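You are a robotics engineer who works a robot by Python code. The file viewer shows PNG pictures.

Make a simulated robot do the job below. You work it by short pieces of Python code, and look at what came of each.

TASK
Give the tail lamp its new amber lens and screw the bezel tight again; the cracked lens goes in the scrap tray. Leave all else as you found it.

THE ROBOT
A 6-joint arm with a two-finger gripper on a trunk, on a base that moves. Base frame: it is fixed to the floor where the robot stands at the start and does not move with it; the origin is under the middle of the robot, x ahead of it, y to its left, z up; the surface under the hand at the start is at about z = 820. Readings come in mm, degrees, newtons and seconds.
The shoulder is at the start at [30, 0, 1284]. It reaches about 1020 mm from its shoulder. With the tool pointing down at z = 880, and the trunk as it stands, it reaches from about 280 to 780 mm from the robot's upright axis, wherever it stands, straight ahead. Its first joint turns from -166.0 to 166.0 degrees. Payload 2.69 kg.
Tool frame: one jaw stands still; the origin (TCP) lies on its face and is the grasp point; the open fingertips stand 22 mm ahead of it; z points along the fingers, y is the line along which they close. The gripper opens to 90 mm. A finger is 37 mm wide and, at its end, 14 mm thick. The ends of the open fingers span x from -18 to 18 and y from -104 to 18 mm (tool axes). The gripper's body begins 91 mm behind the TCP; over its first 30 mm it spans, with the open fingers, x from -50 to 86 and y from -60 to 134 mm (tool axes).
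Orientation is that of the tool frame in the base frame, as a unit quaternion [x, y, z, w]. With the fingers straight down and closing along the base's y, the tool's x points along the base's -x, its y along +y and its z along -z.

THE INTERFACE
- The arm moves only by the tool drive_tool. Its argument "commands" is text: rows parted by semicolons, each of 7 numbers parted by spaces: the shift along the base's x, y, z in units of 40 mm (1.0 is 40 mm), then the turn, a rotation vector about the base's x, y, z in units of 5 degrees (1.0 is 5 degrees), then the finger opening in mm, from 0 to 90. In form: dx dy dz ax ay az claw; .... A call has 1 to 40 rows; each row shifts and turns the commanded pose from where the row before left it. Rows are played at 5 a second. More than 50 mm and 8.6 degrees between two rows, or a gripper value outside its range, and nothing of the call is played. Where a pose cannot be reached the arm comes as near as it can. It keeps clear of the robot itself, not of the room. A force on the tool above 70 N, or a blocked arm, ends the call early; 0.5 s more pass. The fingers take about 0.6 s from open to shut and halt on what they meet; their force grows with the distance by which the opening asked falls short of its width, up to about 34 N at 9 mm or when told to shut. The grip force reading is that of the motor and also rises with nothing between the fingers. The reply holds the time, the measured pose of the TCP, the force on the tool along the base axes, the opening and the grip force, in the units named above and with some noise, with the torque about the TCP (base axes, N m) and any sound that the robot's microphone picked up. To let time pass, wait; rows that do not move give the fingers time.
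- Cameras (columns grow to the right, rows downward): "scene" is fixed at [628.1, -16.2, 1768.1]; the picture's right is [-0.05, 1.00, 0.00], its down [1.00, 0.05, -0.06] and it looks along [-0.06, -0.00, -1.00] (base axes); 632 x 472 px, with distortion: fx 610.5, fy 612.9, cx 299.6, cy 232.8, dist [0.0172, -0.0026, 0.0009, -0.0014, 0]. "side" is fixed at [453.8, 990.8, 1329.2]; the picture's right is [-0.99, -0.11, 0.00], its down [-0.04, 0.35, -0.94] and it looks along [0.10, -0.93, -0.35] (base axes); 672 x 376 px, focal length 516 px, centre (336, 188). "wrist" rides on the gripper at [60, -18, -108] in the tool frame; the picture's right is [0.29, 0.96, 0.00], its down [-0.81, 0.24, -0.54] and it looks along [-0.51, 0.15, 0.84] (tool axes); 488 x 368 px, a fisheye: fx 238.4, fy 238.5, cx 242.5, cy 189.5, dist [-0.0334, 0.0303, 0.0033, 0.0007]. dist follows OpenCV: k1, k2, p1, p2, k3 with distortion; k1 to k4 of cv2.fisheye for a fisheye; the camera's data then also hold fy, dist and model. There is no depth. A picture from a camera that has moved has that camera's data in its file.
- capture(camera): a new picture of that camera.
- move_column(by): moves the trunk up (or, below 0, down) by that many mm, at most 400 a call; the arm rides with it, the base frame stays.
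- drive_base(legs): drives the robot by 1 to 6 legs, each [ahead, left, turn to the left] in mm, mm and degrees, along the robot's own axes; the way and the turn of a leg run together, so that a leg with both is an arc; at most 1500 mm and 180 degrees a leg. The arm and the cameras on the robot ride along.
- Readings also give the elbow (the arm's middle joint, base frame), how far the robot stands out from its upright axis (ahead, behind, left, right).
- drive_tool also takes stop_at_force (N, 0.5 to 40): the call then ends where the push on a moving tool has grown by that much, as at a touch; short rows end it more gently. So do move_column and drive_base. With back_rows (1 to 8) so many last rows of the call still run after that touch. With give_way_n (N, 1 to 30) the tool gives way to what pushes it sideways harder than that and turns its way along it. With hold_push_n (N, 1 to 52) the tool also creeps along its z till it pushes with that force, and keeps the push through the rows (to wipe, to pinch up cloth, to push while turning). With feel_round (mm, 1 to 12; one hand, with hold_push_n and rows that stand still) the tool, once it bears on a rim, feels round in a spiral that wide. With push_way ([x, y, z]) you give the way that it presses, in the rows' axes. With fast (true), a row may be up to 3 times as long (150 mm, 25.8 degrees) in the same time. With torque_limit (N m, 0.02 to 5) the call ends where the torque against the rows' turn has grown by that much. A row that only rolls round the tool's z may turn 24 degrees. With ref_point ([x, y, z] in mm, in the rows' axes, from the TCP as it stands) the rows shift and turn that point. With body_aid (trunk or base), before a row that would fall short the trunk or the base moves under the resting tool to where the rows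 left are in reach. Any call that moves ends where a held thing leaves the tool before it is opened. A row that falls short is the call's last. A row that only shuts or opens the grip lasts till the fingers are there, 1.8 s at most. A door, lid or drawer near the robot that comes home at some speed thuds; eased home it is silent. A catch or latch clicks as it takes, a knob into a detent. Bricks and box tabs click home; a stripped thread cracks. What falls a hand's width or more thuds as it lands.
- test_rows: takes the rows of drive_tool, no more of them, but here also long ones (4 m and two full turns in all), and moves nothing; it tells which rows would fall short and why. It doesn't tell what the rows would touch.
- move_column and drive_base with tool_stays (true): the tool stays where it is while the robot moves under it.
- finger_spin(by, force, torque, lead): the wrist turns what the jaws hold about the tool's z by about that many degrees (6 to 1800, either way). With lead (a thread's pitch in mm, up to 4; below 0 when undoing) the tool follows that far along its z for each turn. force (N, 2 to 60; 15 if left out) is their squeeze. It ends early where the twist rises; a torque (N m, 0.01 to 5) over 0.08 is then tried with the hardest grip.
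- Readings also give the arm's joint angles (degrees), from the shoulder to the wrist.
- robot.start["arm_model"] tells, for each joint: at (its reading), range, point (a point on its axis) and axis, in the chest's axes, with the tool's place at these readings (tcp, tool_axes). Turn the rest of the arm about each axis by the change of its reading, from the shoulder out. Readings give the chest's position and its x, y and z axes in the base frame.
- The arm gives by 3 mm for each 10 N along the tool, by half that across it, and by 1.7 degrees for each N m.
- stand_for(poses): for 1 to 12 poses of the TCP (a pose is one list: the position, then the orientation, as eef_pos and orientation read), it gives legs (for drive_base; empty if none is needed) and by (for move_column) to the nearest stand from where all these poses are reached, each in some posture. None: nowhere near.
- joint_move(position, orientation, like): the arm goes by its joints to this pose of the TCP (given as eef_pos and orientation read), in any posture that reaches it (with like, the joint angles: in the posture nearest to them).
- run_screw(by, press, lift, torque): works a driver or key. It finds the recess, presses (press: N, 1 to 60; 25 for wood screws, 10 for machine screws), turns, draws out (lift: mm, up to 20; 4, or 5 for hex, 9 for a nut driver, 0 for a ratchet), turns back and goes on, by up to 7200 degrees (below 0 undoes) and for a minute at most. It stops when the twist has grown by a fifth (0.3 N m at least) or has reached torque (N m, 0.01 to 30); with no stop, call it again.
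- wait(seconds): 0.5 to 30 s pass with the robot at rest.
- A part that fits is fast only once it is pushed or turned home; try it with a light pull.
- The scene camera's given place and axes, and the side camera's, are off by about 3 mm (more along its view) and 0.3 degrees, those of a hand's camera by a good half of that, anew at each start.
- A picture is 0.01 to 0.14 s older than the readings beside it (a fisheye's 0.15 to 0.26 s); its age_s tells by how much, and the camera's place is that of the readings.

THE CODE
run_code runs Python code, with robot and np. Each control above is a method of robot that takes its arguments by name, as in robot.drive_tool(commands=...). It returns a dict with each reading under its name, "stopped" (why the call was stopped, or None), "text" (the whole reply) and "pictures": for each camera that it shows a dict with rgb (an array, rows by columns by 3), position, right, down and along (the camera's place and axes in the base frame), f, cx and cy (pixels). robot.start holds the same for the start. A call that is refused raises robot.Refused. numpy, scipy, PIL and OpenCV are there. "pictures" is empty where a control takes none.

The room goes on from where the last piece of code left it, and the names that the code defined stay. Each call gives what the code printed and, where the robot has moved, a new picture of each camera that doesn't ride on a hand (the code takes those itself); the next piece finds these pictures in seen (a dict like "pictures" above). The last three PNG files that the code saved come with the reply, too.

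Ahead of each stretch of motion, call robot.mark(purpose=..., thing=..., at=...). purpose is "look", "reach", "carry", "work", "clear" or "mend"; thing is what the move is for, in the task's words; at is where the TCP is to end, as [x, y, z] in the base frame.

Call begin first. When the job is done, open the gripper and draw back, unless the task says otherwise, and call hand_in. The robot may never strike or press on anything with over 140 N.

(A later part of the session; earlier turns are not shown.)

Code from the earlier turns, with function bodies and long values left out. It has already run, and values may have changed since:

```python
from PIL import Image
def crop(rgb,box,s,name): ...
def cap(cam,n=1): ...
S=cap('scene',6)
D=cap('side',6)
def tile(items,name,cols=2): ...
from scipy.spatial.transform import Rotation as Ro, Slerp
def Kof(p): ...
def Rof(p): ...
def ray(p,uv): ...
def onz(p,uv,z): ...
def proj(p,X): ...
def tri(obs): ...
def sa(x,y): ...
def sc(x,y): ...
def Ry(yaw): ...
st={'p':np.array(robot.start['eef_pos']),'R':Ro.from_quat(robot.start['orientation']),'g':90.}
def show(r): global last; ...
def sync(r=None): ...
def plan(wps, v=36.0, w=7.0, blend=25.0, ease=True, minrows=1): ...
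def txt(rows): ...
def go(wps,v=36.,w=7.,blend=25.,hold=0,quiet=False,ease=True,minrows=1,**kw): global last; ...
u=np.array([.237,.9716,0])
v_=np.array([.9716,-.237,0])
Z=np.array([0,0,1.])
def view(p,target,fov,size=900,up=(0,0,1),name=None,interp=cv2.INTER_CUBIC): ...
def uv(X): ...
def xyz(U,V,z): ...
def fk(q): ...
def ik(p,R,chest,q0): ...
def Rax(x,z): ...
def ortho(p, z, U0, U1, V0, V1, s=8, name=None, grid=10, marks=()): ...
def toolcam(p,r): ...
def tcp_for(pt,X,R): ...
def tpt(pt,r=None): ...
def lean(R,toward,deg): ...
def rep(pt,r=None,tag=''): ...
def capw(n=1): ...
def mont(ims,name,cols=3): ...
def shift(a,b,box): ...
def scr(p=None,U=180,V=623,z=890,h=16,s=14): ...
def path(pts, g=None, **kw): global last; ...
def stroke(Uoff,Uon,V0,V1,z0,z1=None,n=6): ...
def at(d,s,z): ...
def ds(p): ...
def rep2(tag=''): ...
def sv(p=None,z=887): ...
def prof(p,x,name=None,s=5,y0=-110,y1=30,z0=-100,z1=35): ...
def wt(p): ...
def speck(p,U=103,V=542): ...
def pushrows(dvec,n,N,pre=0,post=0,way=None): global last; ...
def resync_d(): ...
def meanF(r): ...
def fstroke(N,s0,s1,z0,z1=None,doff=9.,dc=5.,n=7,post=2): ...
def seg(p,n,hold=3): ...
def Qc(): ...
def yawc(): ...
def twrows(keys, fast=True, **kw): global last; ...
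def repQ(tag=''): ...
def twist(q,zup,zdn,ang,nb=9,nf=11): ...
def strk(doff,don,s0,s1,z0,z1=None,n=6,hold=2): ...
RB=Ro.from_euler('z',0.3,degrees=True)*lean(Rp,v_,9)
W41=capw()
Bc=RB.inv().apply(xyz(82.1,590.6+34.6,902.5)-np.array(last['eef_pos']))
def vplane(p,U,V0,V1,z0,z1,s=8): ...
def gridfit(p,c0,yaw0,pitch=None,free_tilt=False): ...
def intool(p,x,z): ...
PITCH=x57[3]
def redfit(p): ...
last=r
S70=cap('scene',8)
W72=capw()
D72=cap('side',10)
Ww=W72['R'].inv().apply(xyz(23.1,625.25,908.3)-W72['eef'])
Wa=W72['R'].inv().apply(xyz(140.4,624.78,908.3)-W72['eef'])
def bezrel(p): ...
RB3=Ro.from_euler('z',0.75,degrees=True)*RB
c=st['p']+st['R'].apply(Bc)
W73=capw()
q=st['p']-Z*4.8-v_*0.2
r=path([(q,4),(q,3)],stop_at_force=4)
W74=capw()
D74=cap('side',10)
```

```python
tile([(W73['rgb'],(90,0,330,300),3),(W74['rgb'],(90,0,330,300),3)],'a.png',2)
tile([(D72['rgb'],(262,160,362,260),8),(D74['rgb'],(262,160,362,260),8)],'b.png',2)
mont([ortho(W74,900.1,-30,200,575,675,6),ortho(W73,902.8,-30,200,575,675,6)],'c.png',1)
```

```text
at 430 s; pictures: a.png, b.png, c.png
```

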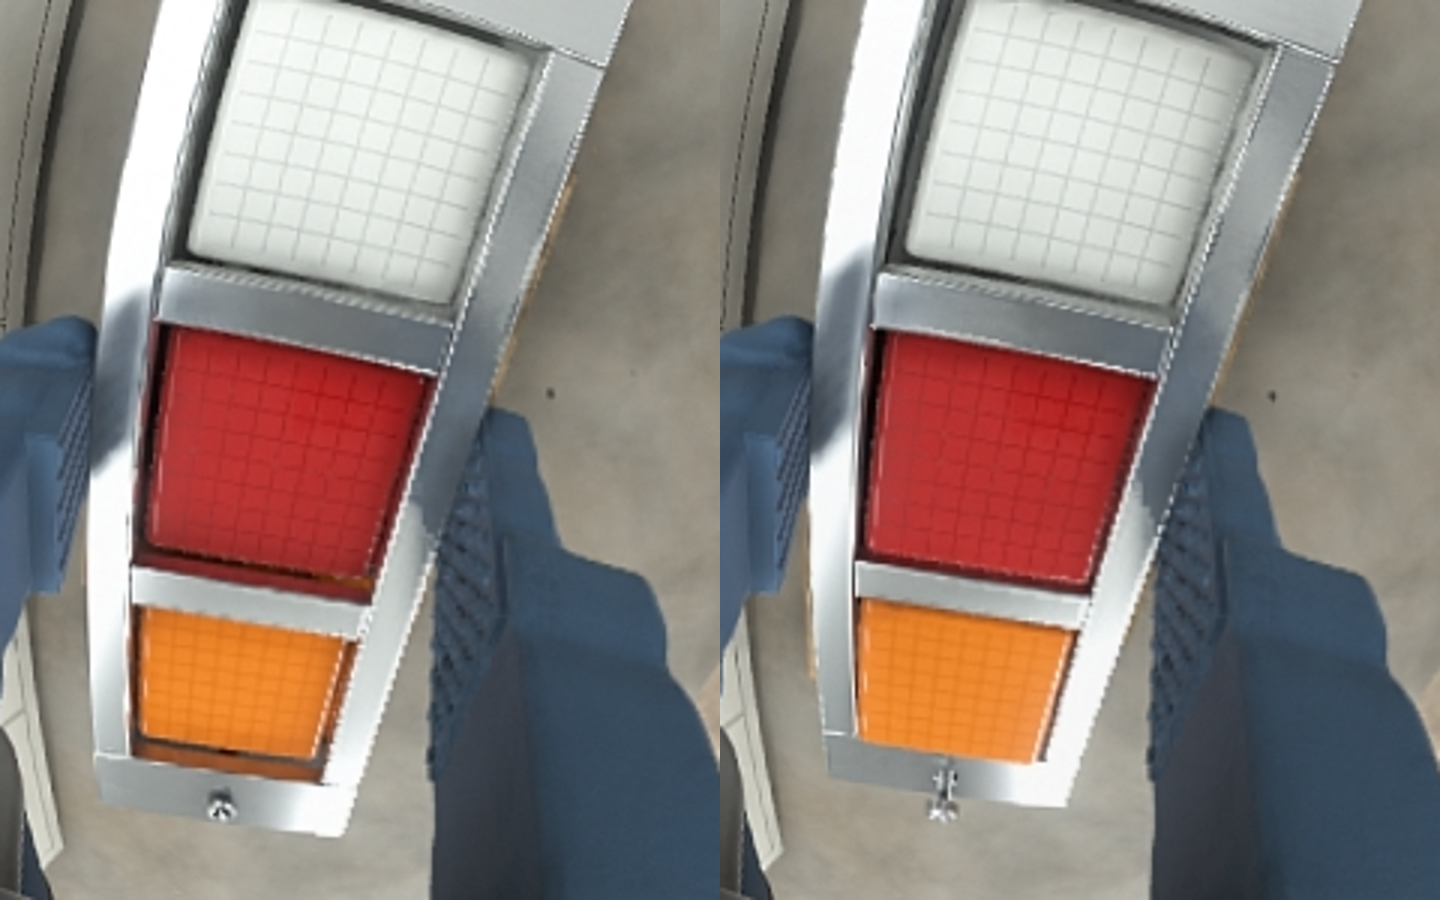

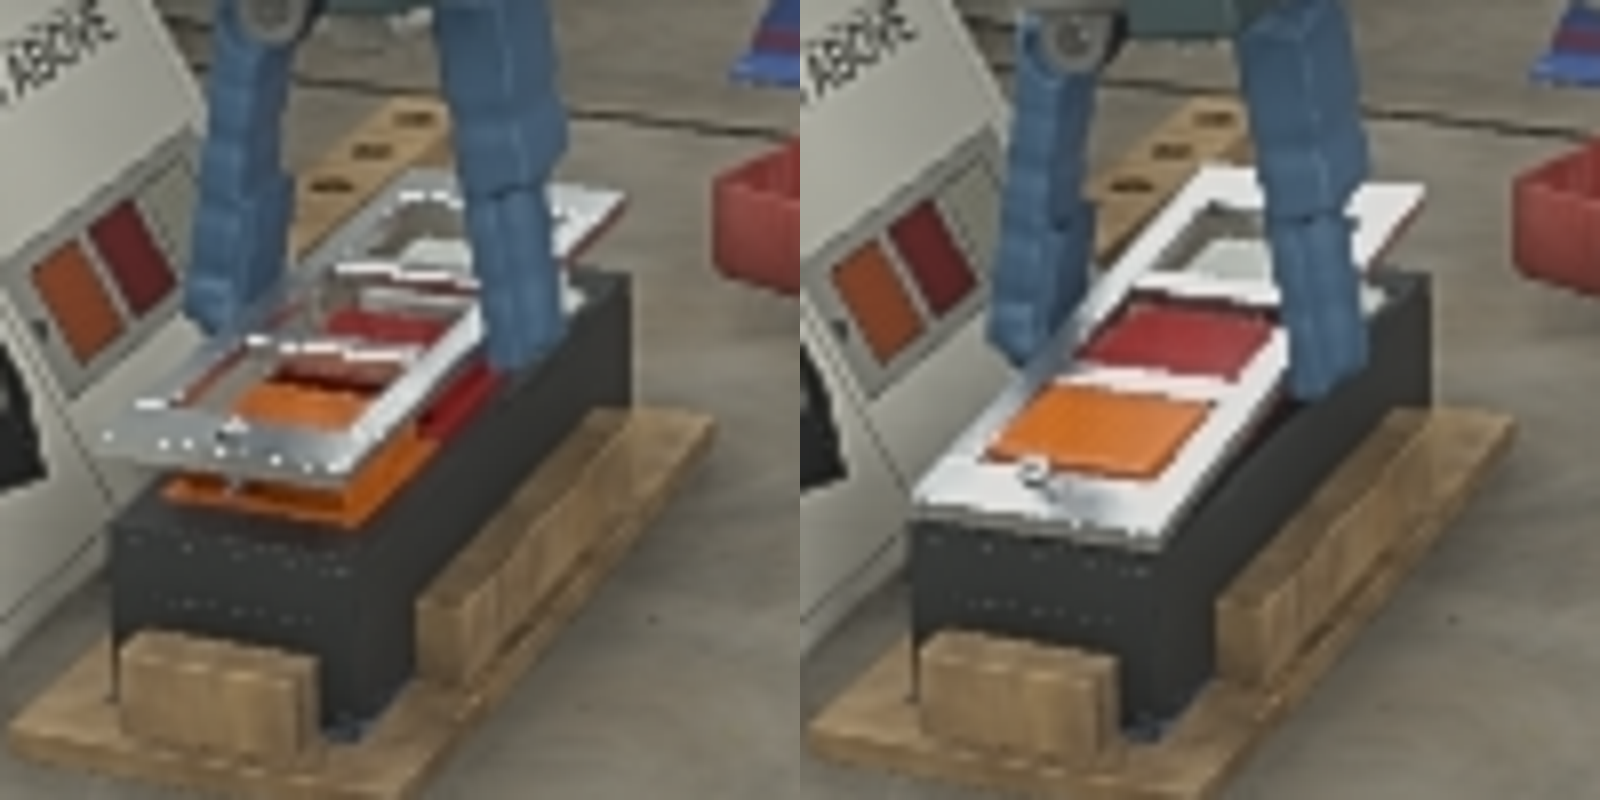

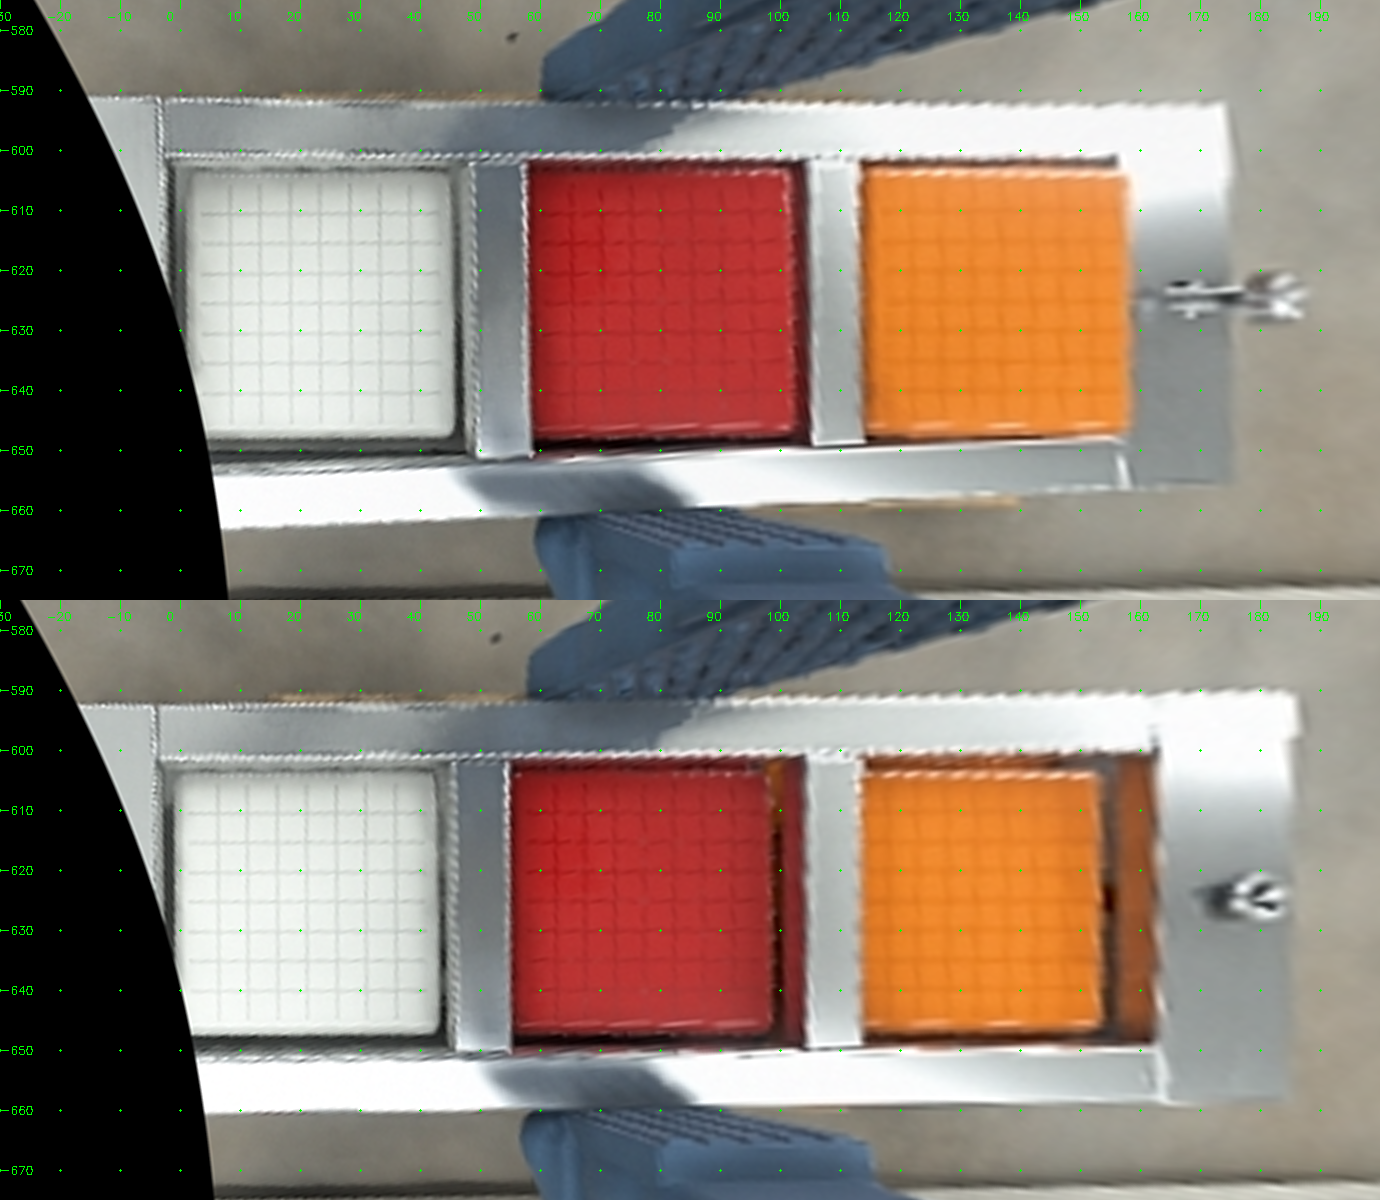

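```python
S74=cap('scene',16)
mont([ortho(S70,884.5,155,205,590,645,12),ortho(S74,903,155,205,590,645,12),view(W74,xyz(179,625,895),16,660,up=tuple(Z))['rgb']],'a.png',3)
crop(S74['rgb'],(170,200,250,290),10,'b.png')
```

```text
at 430 s; pictures: a.png, b.png
```

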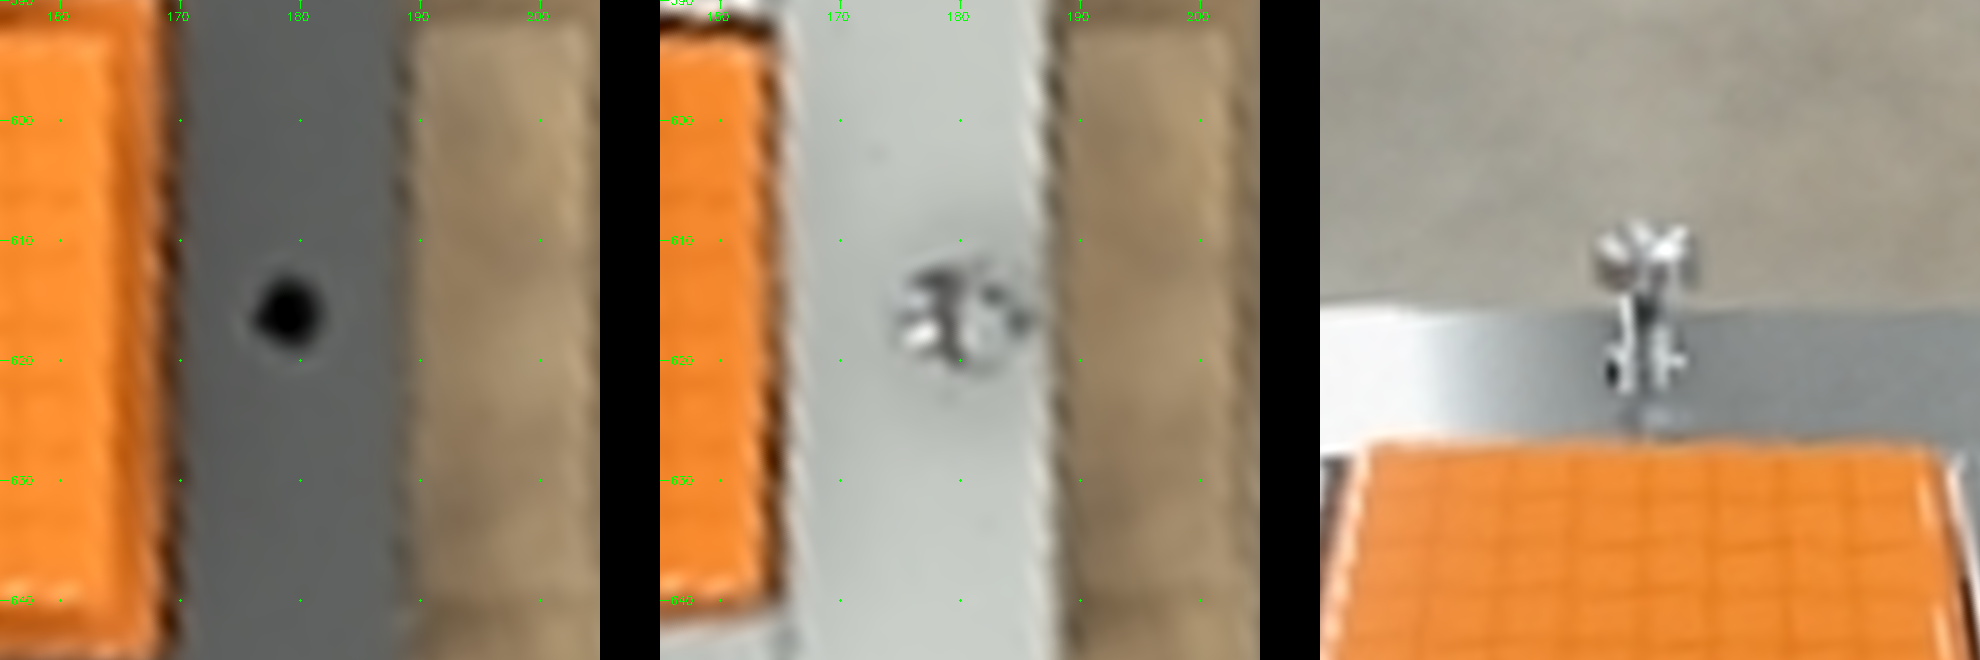

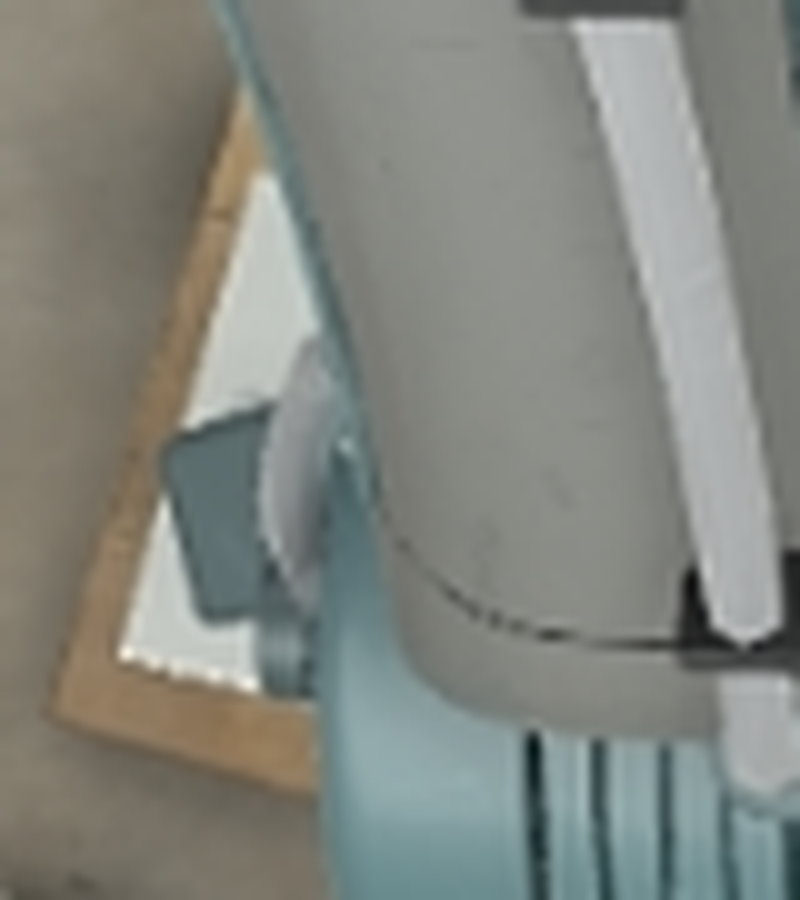

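```python
def brows(steps,g=67.3):
    # steps: (du,dv,dz,dyaw,nrows) about the bezel centre
    rows=[]
    for du,dv,dz,dy,n in steps:
        for i in range(n):
            c=st['p']+st['R'].apply(Bc)+(u*du+v_*dv+Z*dz)/n
            R=Ro.from_euler('z',dy/n,degrees=True)*st['R'];p=tcp_for(Bc,c,R)
            rows.append(list((p-st['p'])/40)+[0,0,dy/n/5,g]);st['p'],st['R']=p,R
    return rows
def bmove(steps,g=67.3,**kw):
    global last
    r=robot.drive_tool(commands=txt(brows(steps,g)),**kw);last=r;st['g']=g
    if r['stopped']: sync(r)
    rep(Bc);print('mean',uv(r['mean force']) if 'mean force' in r else None,[l for l in r['text'].split('\n') if 'sound' in l or 'heard' in l]);return r
r=bmove([(0,-0.5,0,-0.25,1),(0,0,-3.6,0,3),(0,0,0,0,2)],stop_at_force=5)
W75=capw();bezrel(W75);D75=cap('side',8);S75=cap('scene',10)
def amb(W,S): return [ortho(S,903,155,205,590,645,9),view(W,xyz(179,625,895),16,495)['rgb']]
mont(amb(W75,S75)+[np.array(Image.fromarray(D75['rgb']).crop((266,170,346,245)).resize((528,495),Image.BICUBIC))],'a.png',3)
ortho(W75,895.5,-30,200,575,675,6,'b.png');
```

```text
t 431.4 pt [ 81.2 625.7 898.9] cmd [ 82.3 624.8 898. ] F(u,v,z) [ 0.2 -0.1 -1. ] T [0.06, -0.01, -0.05] w 69.7 
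mean [-0.2 -0.8  0.8] []
lenses [ 21.73 626.45   0.42 895.69] [ 80.97 625.81   0.83 895.43] [140.3  625.41   0.52 894.89]
window-lens: white [0.77 0.49 1.65]  mid [0.19 0.48 1.97]  amber [-0.48  0.22  2.56]
at 431 s; pictures: scene, side, a.png, b.png
```

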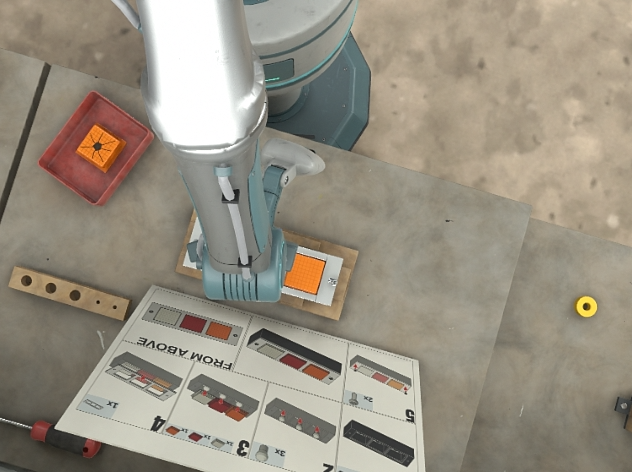

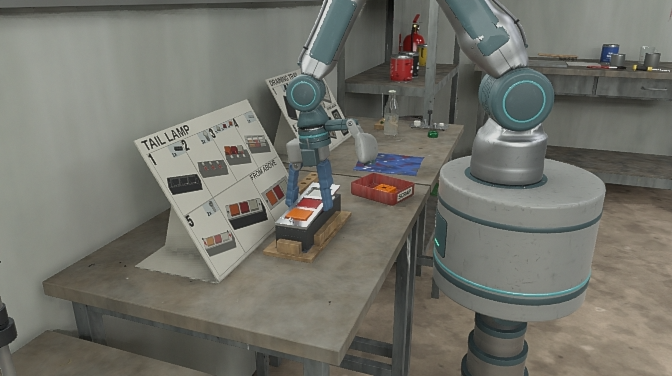

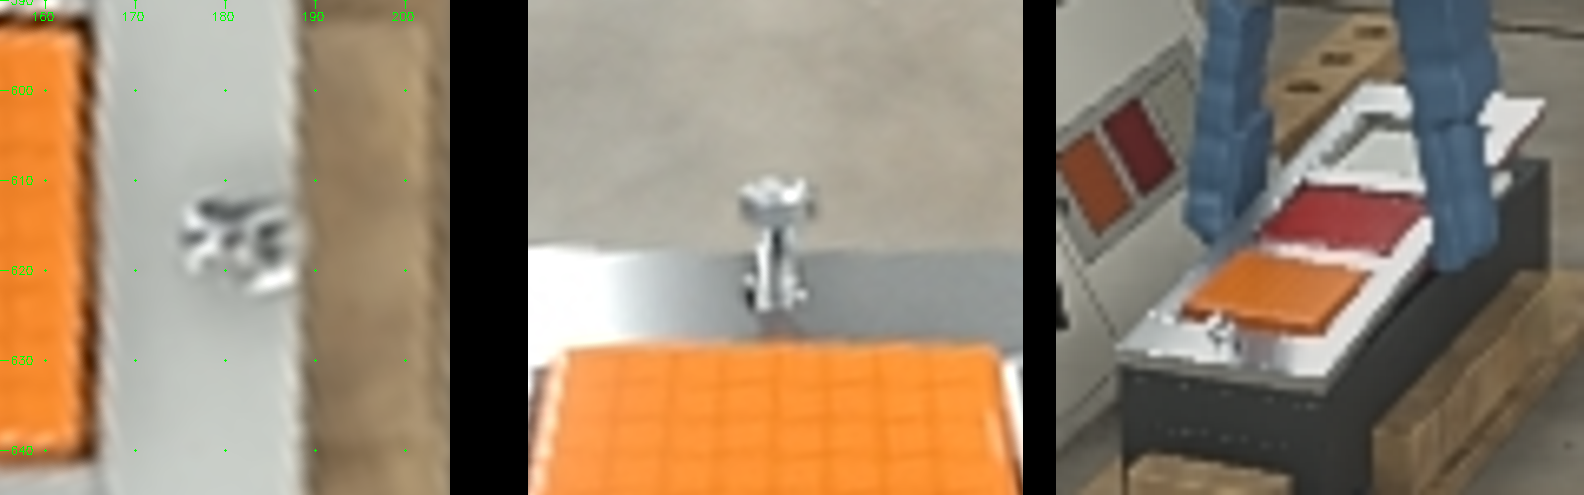

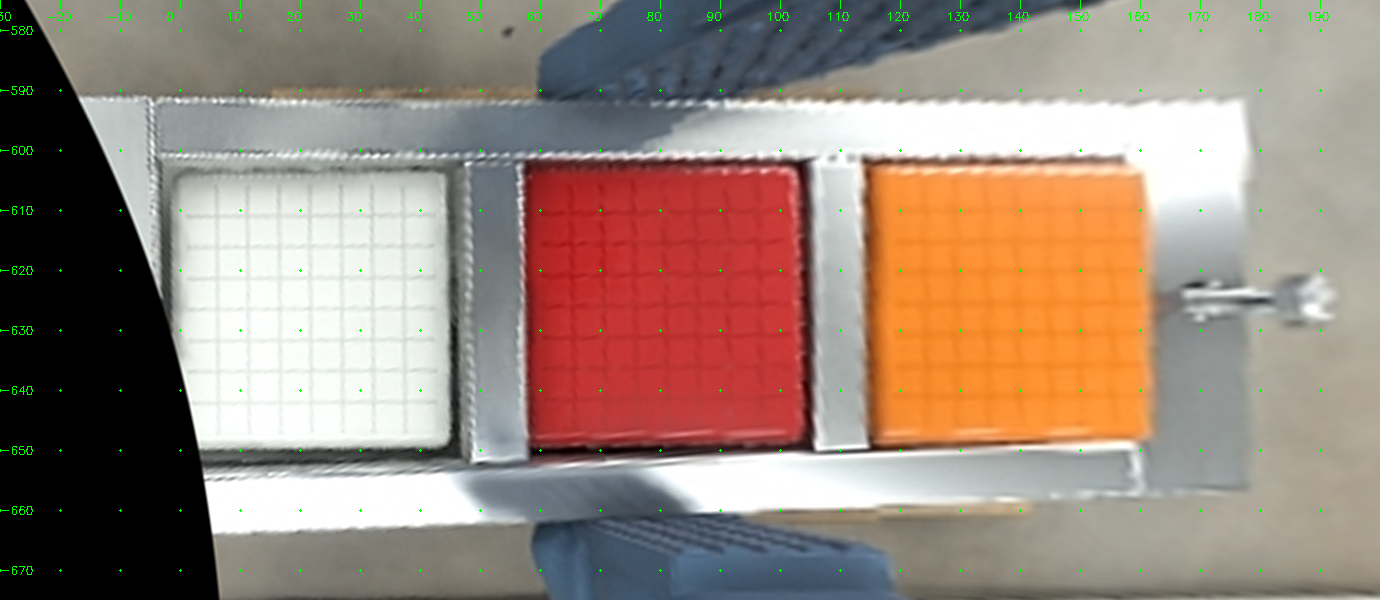

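```python
robot.mark(purpose='work',thing='bezel',at=[float(x) for x in st['p']])
r=bmove([(0.7,0,0,0,1),(0,0,0,0,1),(-1.9,0,0,0,2),(0,0,0,0,3)],stop_at_force=6)
def look(name='a.png'):
    W=capw();bezrel(W);D_=cap('side',8);S_=cap('scene',10)
    mont(amb(W,S_)+[np.array(Image.fromarray(D_['rgb']).crop((266,170,346,245)).resize((528,495),Image.BICUBIC))],name,3)
    return W,S_,D_
W76,S76,D76=look()
```

```text
t 433.0 pt [ 79.2 624.1 898.5] cmd [ 81.1 624.8 898. ] F(u,v,z) [ 2.2  0.2 -0.6] T [0.05, 0.02, 0.02] w 69.7 
mean [ 1.2  0.3 -0.6] []
lenses [ 20.64 625.57   0.68 896.4 ] [ 79.83 625.13   0.99 896.17] [139.2  624.79   0.83 895.66]
window-lens: white [-0.13 -0.35  1.08]  mid [-0.67 -0.44  0.86]  amber [-1.38 -0.63  0.92]
at 433 s; pictures: scene, side, a.png
```

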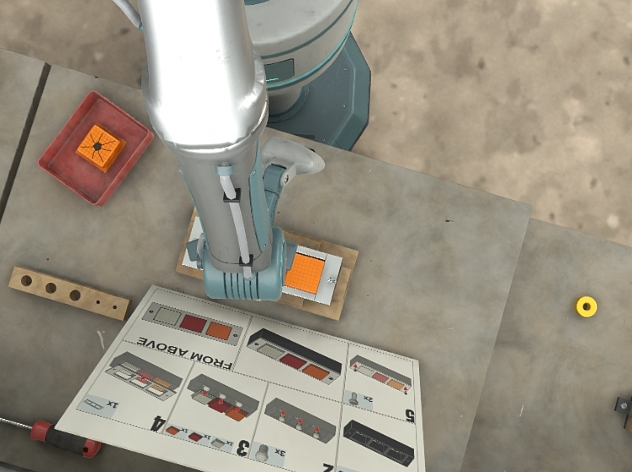

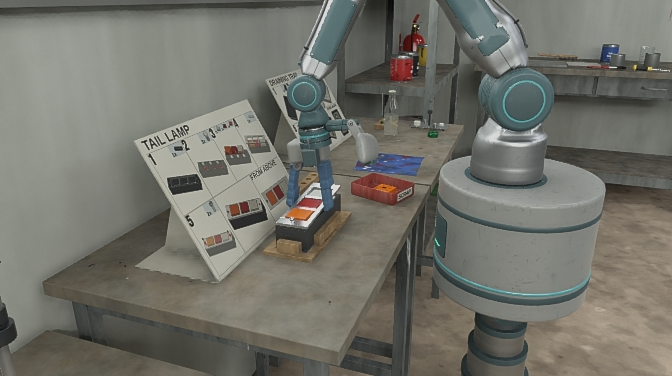

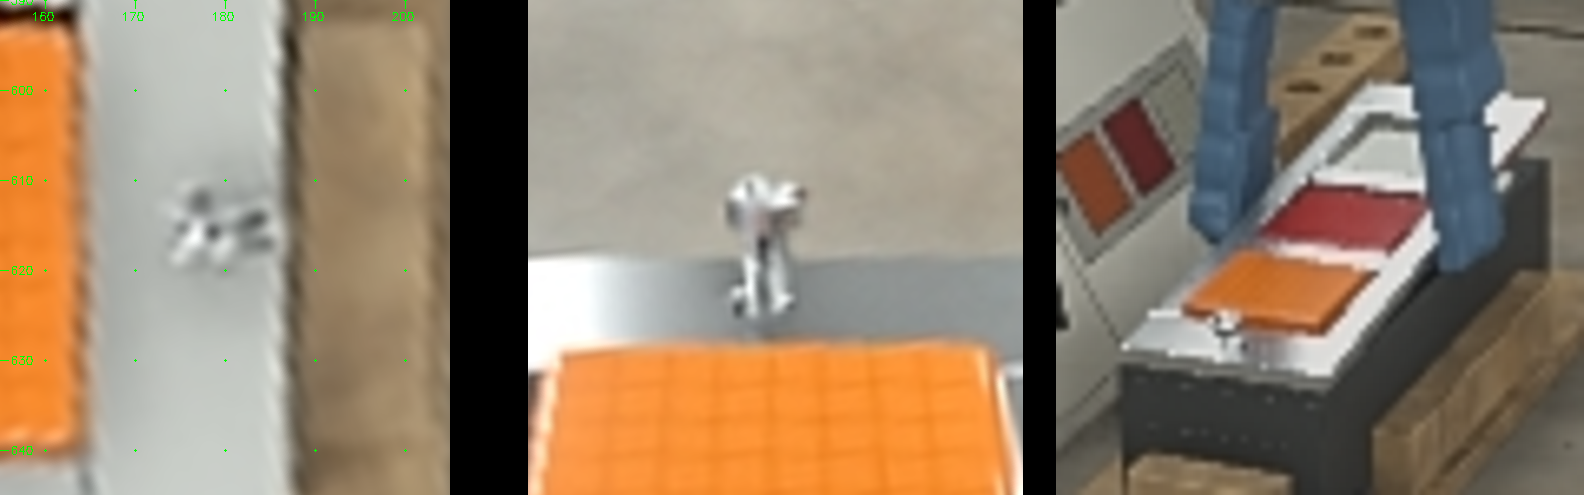

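```python
r=bmove([(3.0,0.5,-0.4,0,3),(0,0,0,0,3)],stop_at_force=7)
W77,S77,D77=look()
```

```text
t 434.4 pt [ 82.1 625.4 899. ] cmd [ 84.1 625.3 897.6] F(u,v,z) [-1.8 -1.6  0.2] T [0.03, -0.04, -0.04] w 69.7 
mean [-1.3 -1.   0.3] []
lenses [ 21.39 626.2    0.41 896.95] [ 81.19 625.54   1.05 896.76] [140.95 625.14   1.02 896.15]
window-lens: white [2.01 0.27 0.88]  mid [0.87 0.41 0.71]  amber [-0.24  0.29  0.96]
at 434 s; pictures: scene, side, a.png
```

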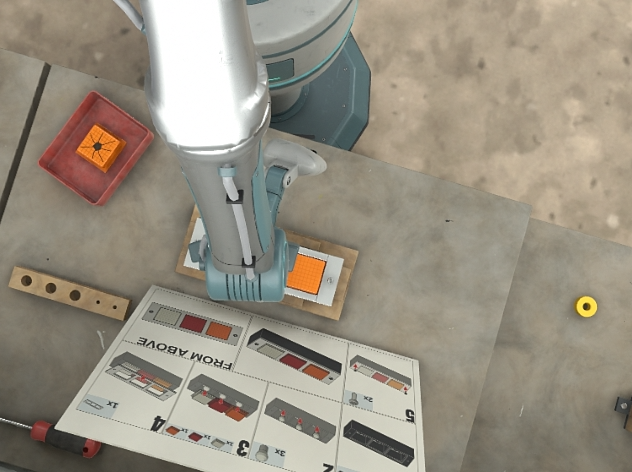

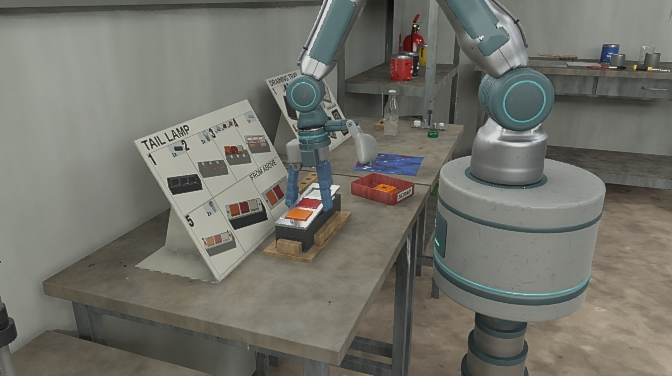

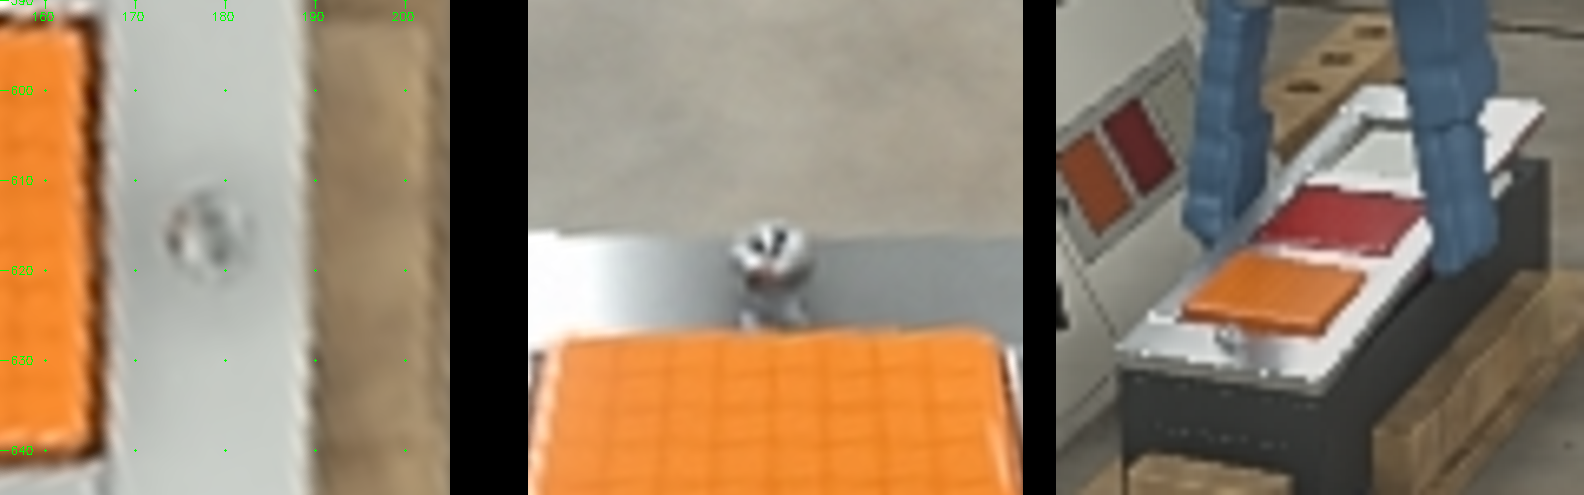

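```python
robot.mark(purpose='carry',thing='bezel',at=[float(x) for x in st['p']-Z*11])
r=bmove([(-2.4,0.1,-0.5,0,2),(0,0,0,0,3)],stop_at_force=7)
W78=capw();bezrel(W78)
ortho(W78,896.5,-30,200,575,675,6,'b.png');
```

```text
t 435.6 pt [ 81.8 625.1 897.3] cmd [ 81.7 625.4 897.1] F(u,v,z) [ 0.4 -0.9  0. ] T [0.12, -0.05, -0.09] w 69.7 
mean [ 0.5 -1.   0. ] []
lenses [ 21.94 625.69   0.86 895.39] [ 82.02 625.15   1.12 895.13] [142.01 624.65   1.25 894.2 ]
window-lens: white [1.17 0.44 0.74]  mid [-0.25  0.46  0.64]  amber [-1.59  0.44  1.21]
at 436 s; pictures: scene, side, b.png
```

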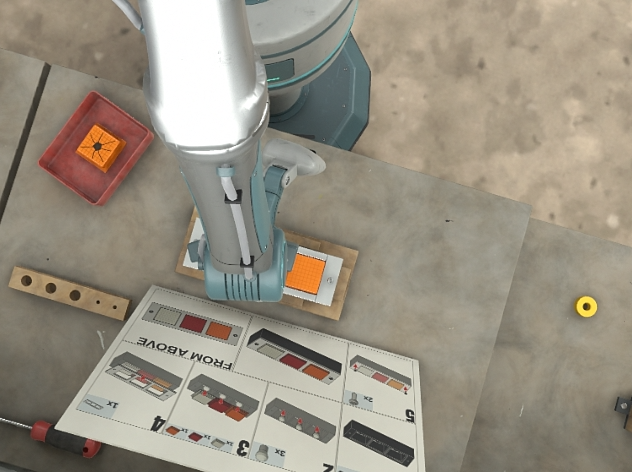

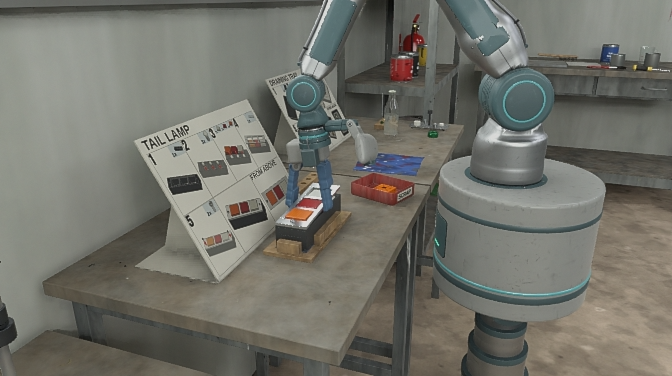

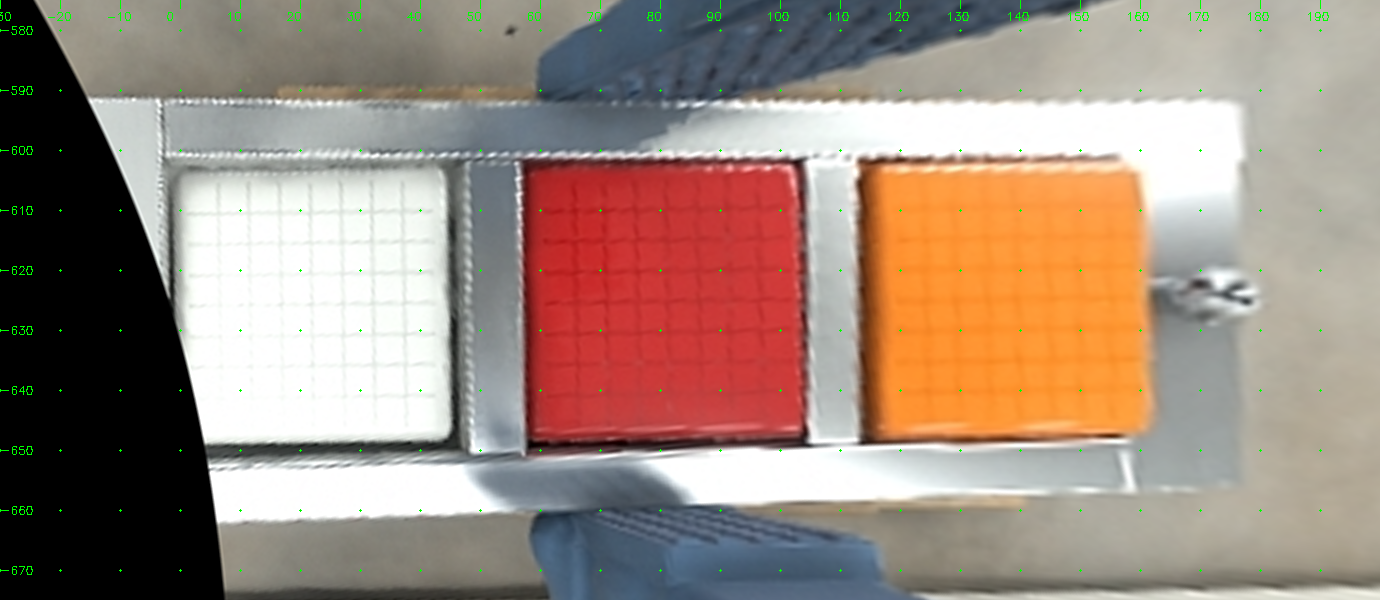

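```python
r=bmove([(-0.7,-0.4,0,0,1),(0,0,-4,0,4),(0,0,0,0,2)],stop_at_force=6)
W79=capw();bezrel(W79);D79=cap('side',8)
ortho(W79,893,-30,200,575,675,6,'b.png');crop(D79['rgb'],(262,160,362,260),8,'a.png')
```

```text
t 437.2 pt [ 80.1 625.5 892. ] cmd [ 81.  625.  893.1] F(u,v,z) [ 2.1 -0.6  0.8] T [0.06, -0.05, 0.0] w 69.7 
mean [ 2.  -0.6  0.6] []
lenses [ 21.62 626.17   0.78 894.72] [ 80.96 625.55   1.02 894.84] [140.61 625.02   1.04 894.26]
window-lens: white [-0.14  0.54 -4.08]  mid [-0.82  0.49 -4.38]  amber [-1.82  0.34 -3.98]
at 437 s; pictures: scene, side, b.png, a.png
```

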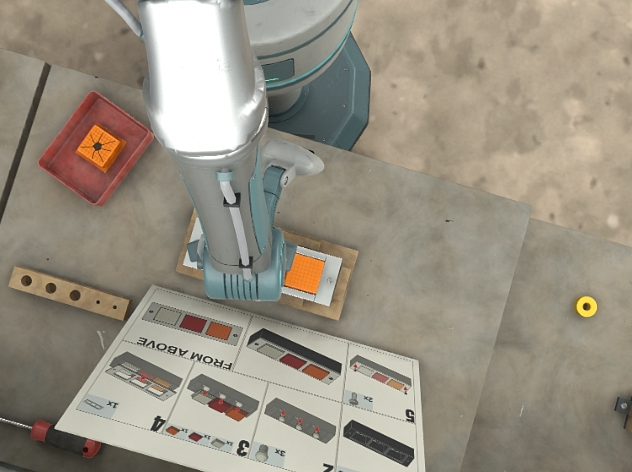

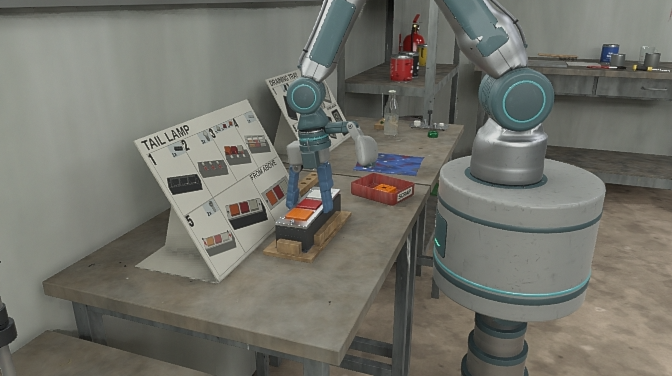

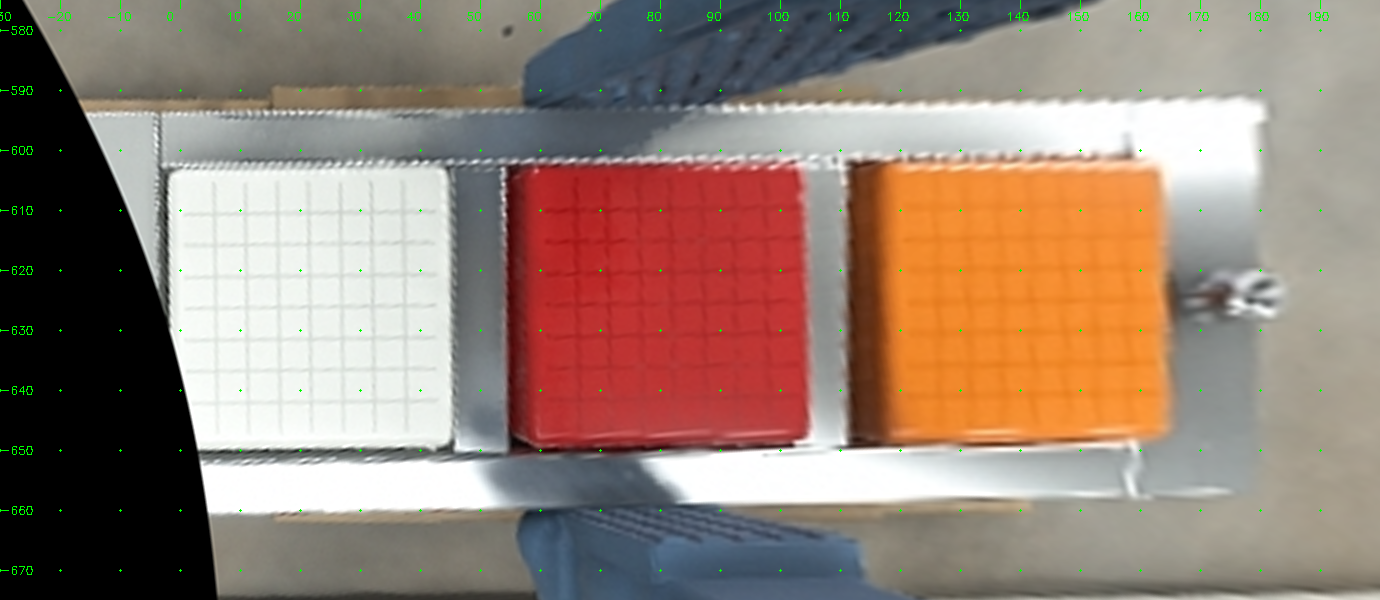

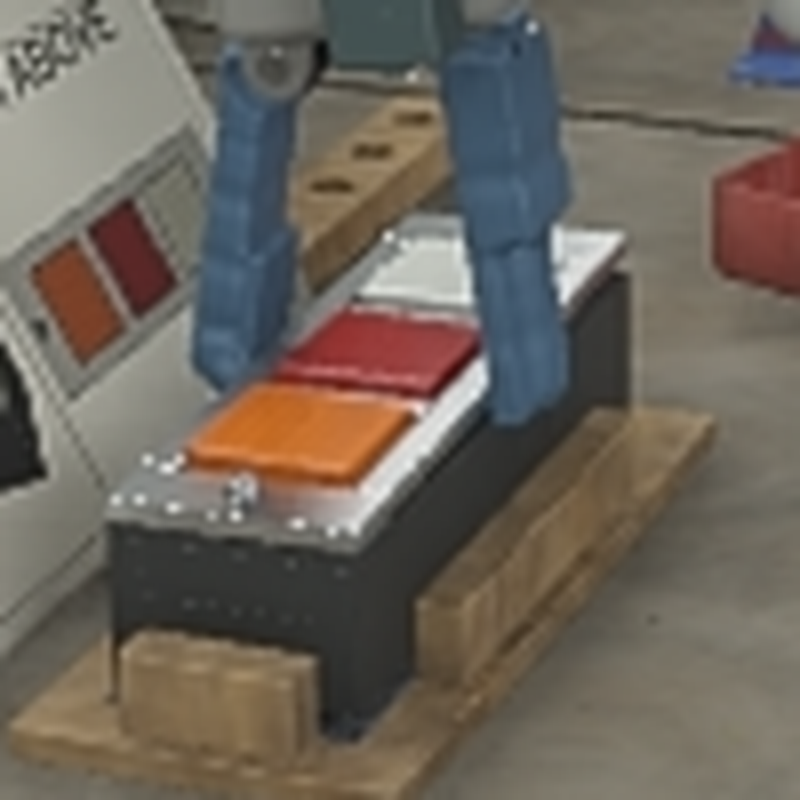

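```python
r=bmove([(0.9,0,-0.8,0,1),(0,0,-4.6,0,4),(0,0,0,0,2)],stop_at_force=7)
W80=capw();bezrel(W80);D80=cap('side',12);S80=cap('scene',10)
ortho(W80,886.5,-30,200,575,675,6,'b.png');tile([(D80['rgb'],(262,160,362,260),8),(S80['rgb'],(170,200,250,280),10)],'a.png')
```

```text
t 438.9 pt [ 82.2 625.1 891.1] cmd [ 82.2 625.1 891.1] F(u,v,z) [-0.4 -1.   0.1] T [0.12, -0.08, -0.06] w 69.7 stopped in row 6: the force on the tool changed by as much as was asked; the commanded pose now lies on the row's line, as far along as the tool got
mean None []
lenses [ 21.98 626.     0.71 896.07] [ 81.11 625.48   0.8  896.03] [140.82 624.99   0.85 895.43]
window-lens: white [ 1.54  0.14 -6.14]  mid [ 1.07  0.14 -6.46]  amber [ 0.02  0.11 -6.22]
at 439 s; pictures: scene, side, b.png, a.png
```

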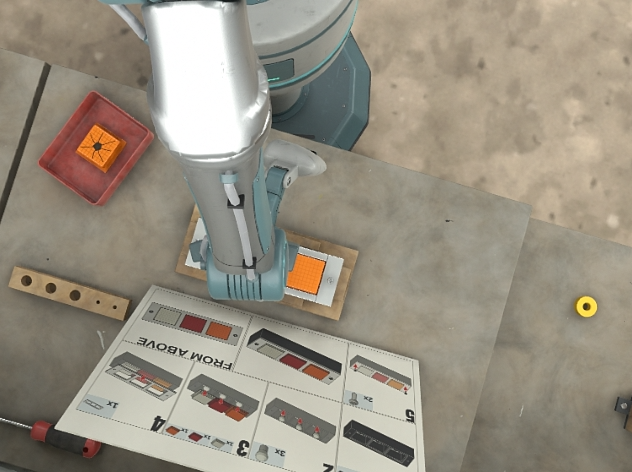

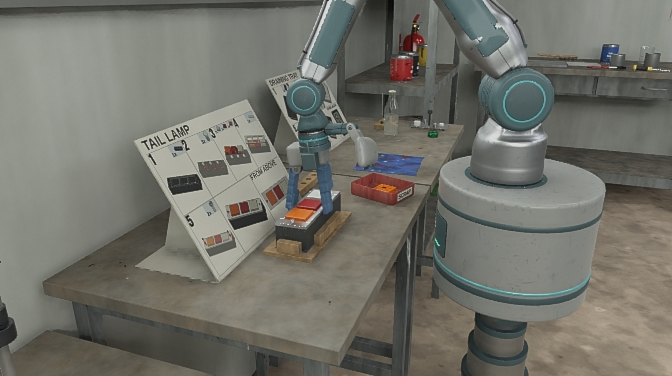

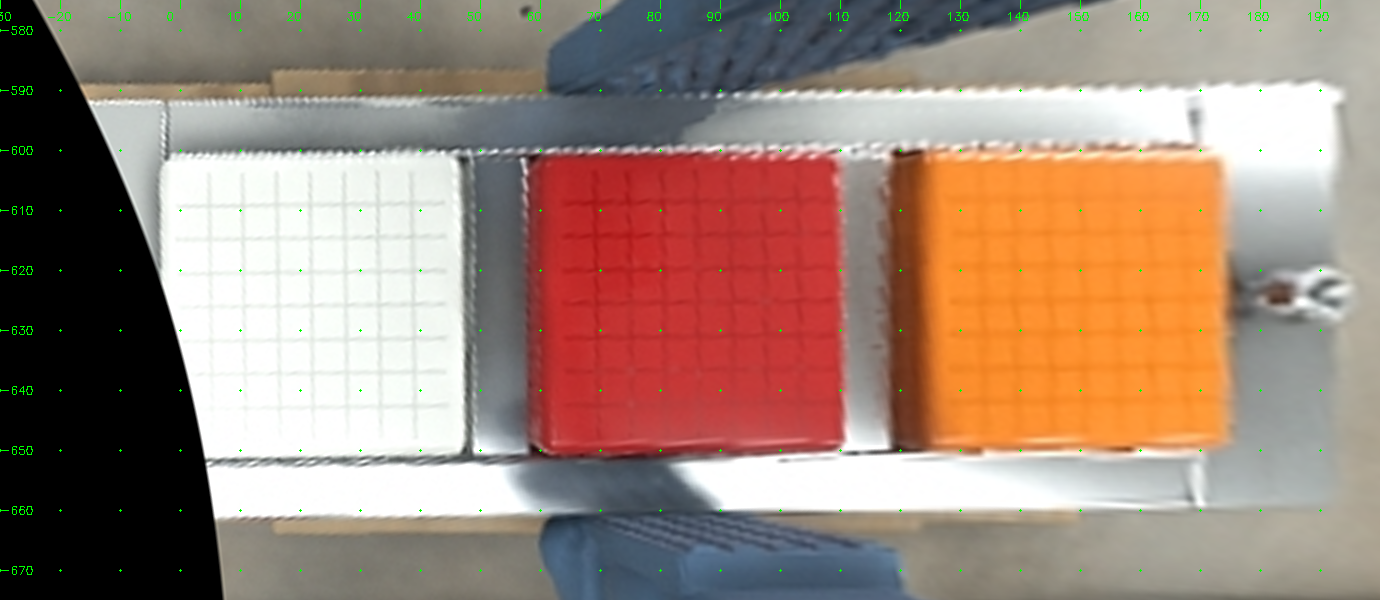

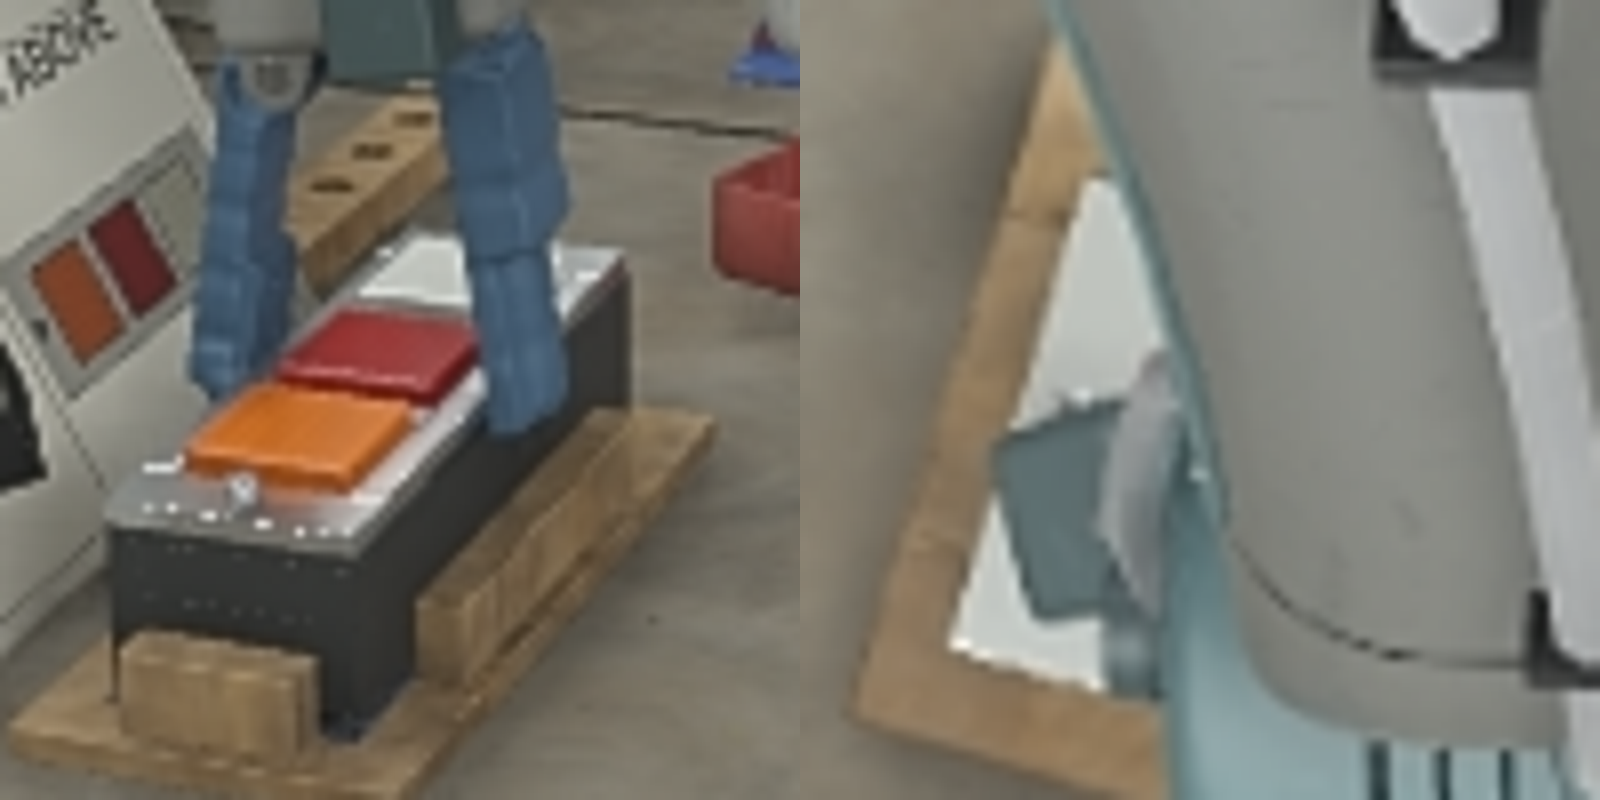

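```python
print(uv(W41['eef']+W41['R'].apply(Bc)))
for c in (20.8,79.8,138.5): print(gridfit(W41,(c,627.3,895.5),0.2,PITCH))
mont([ortho(W41,887.5,-30,200,575,675,6),ortho(W80,889.6,-30,200,575,675,6)],'b.png',1)
tile([(D['rgb'],(262,170,352,265),8),(D80['rgb'],(262,170,352,265),8)],'a.png')
mont([ortho(S70,884.5,-45,15,585,650,10),ortho(S80,893,-45,15,585,650,10),ortho(S,889,-45,15,585,650,10)],'c.png',3)
```

```text
[ 80.3 626.4 888.3]
(array([ 20.71, 627.47,   0.2 , 895.71]), np.float64(-7.49))
(array([ 79.44, 627.2 ,   0.26, 895.61]), np.float64(-4.55))
(array([138.07, 627.14,   0.17, 895.83]), np.float64(-2.37))
at 439 s; pictures: b.png, a.png, c.png
```

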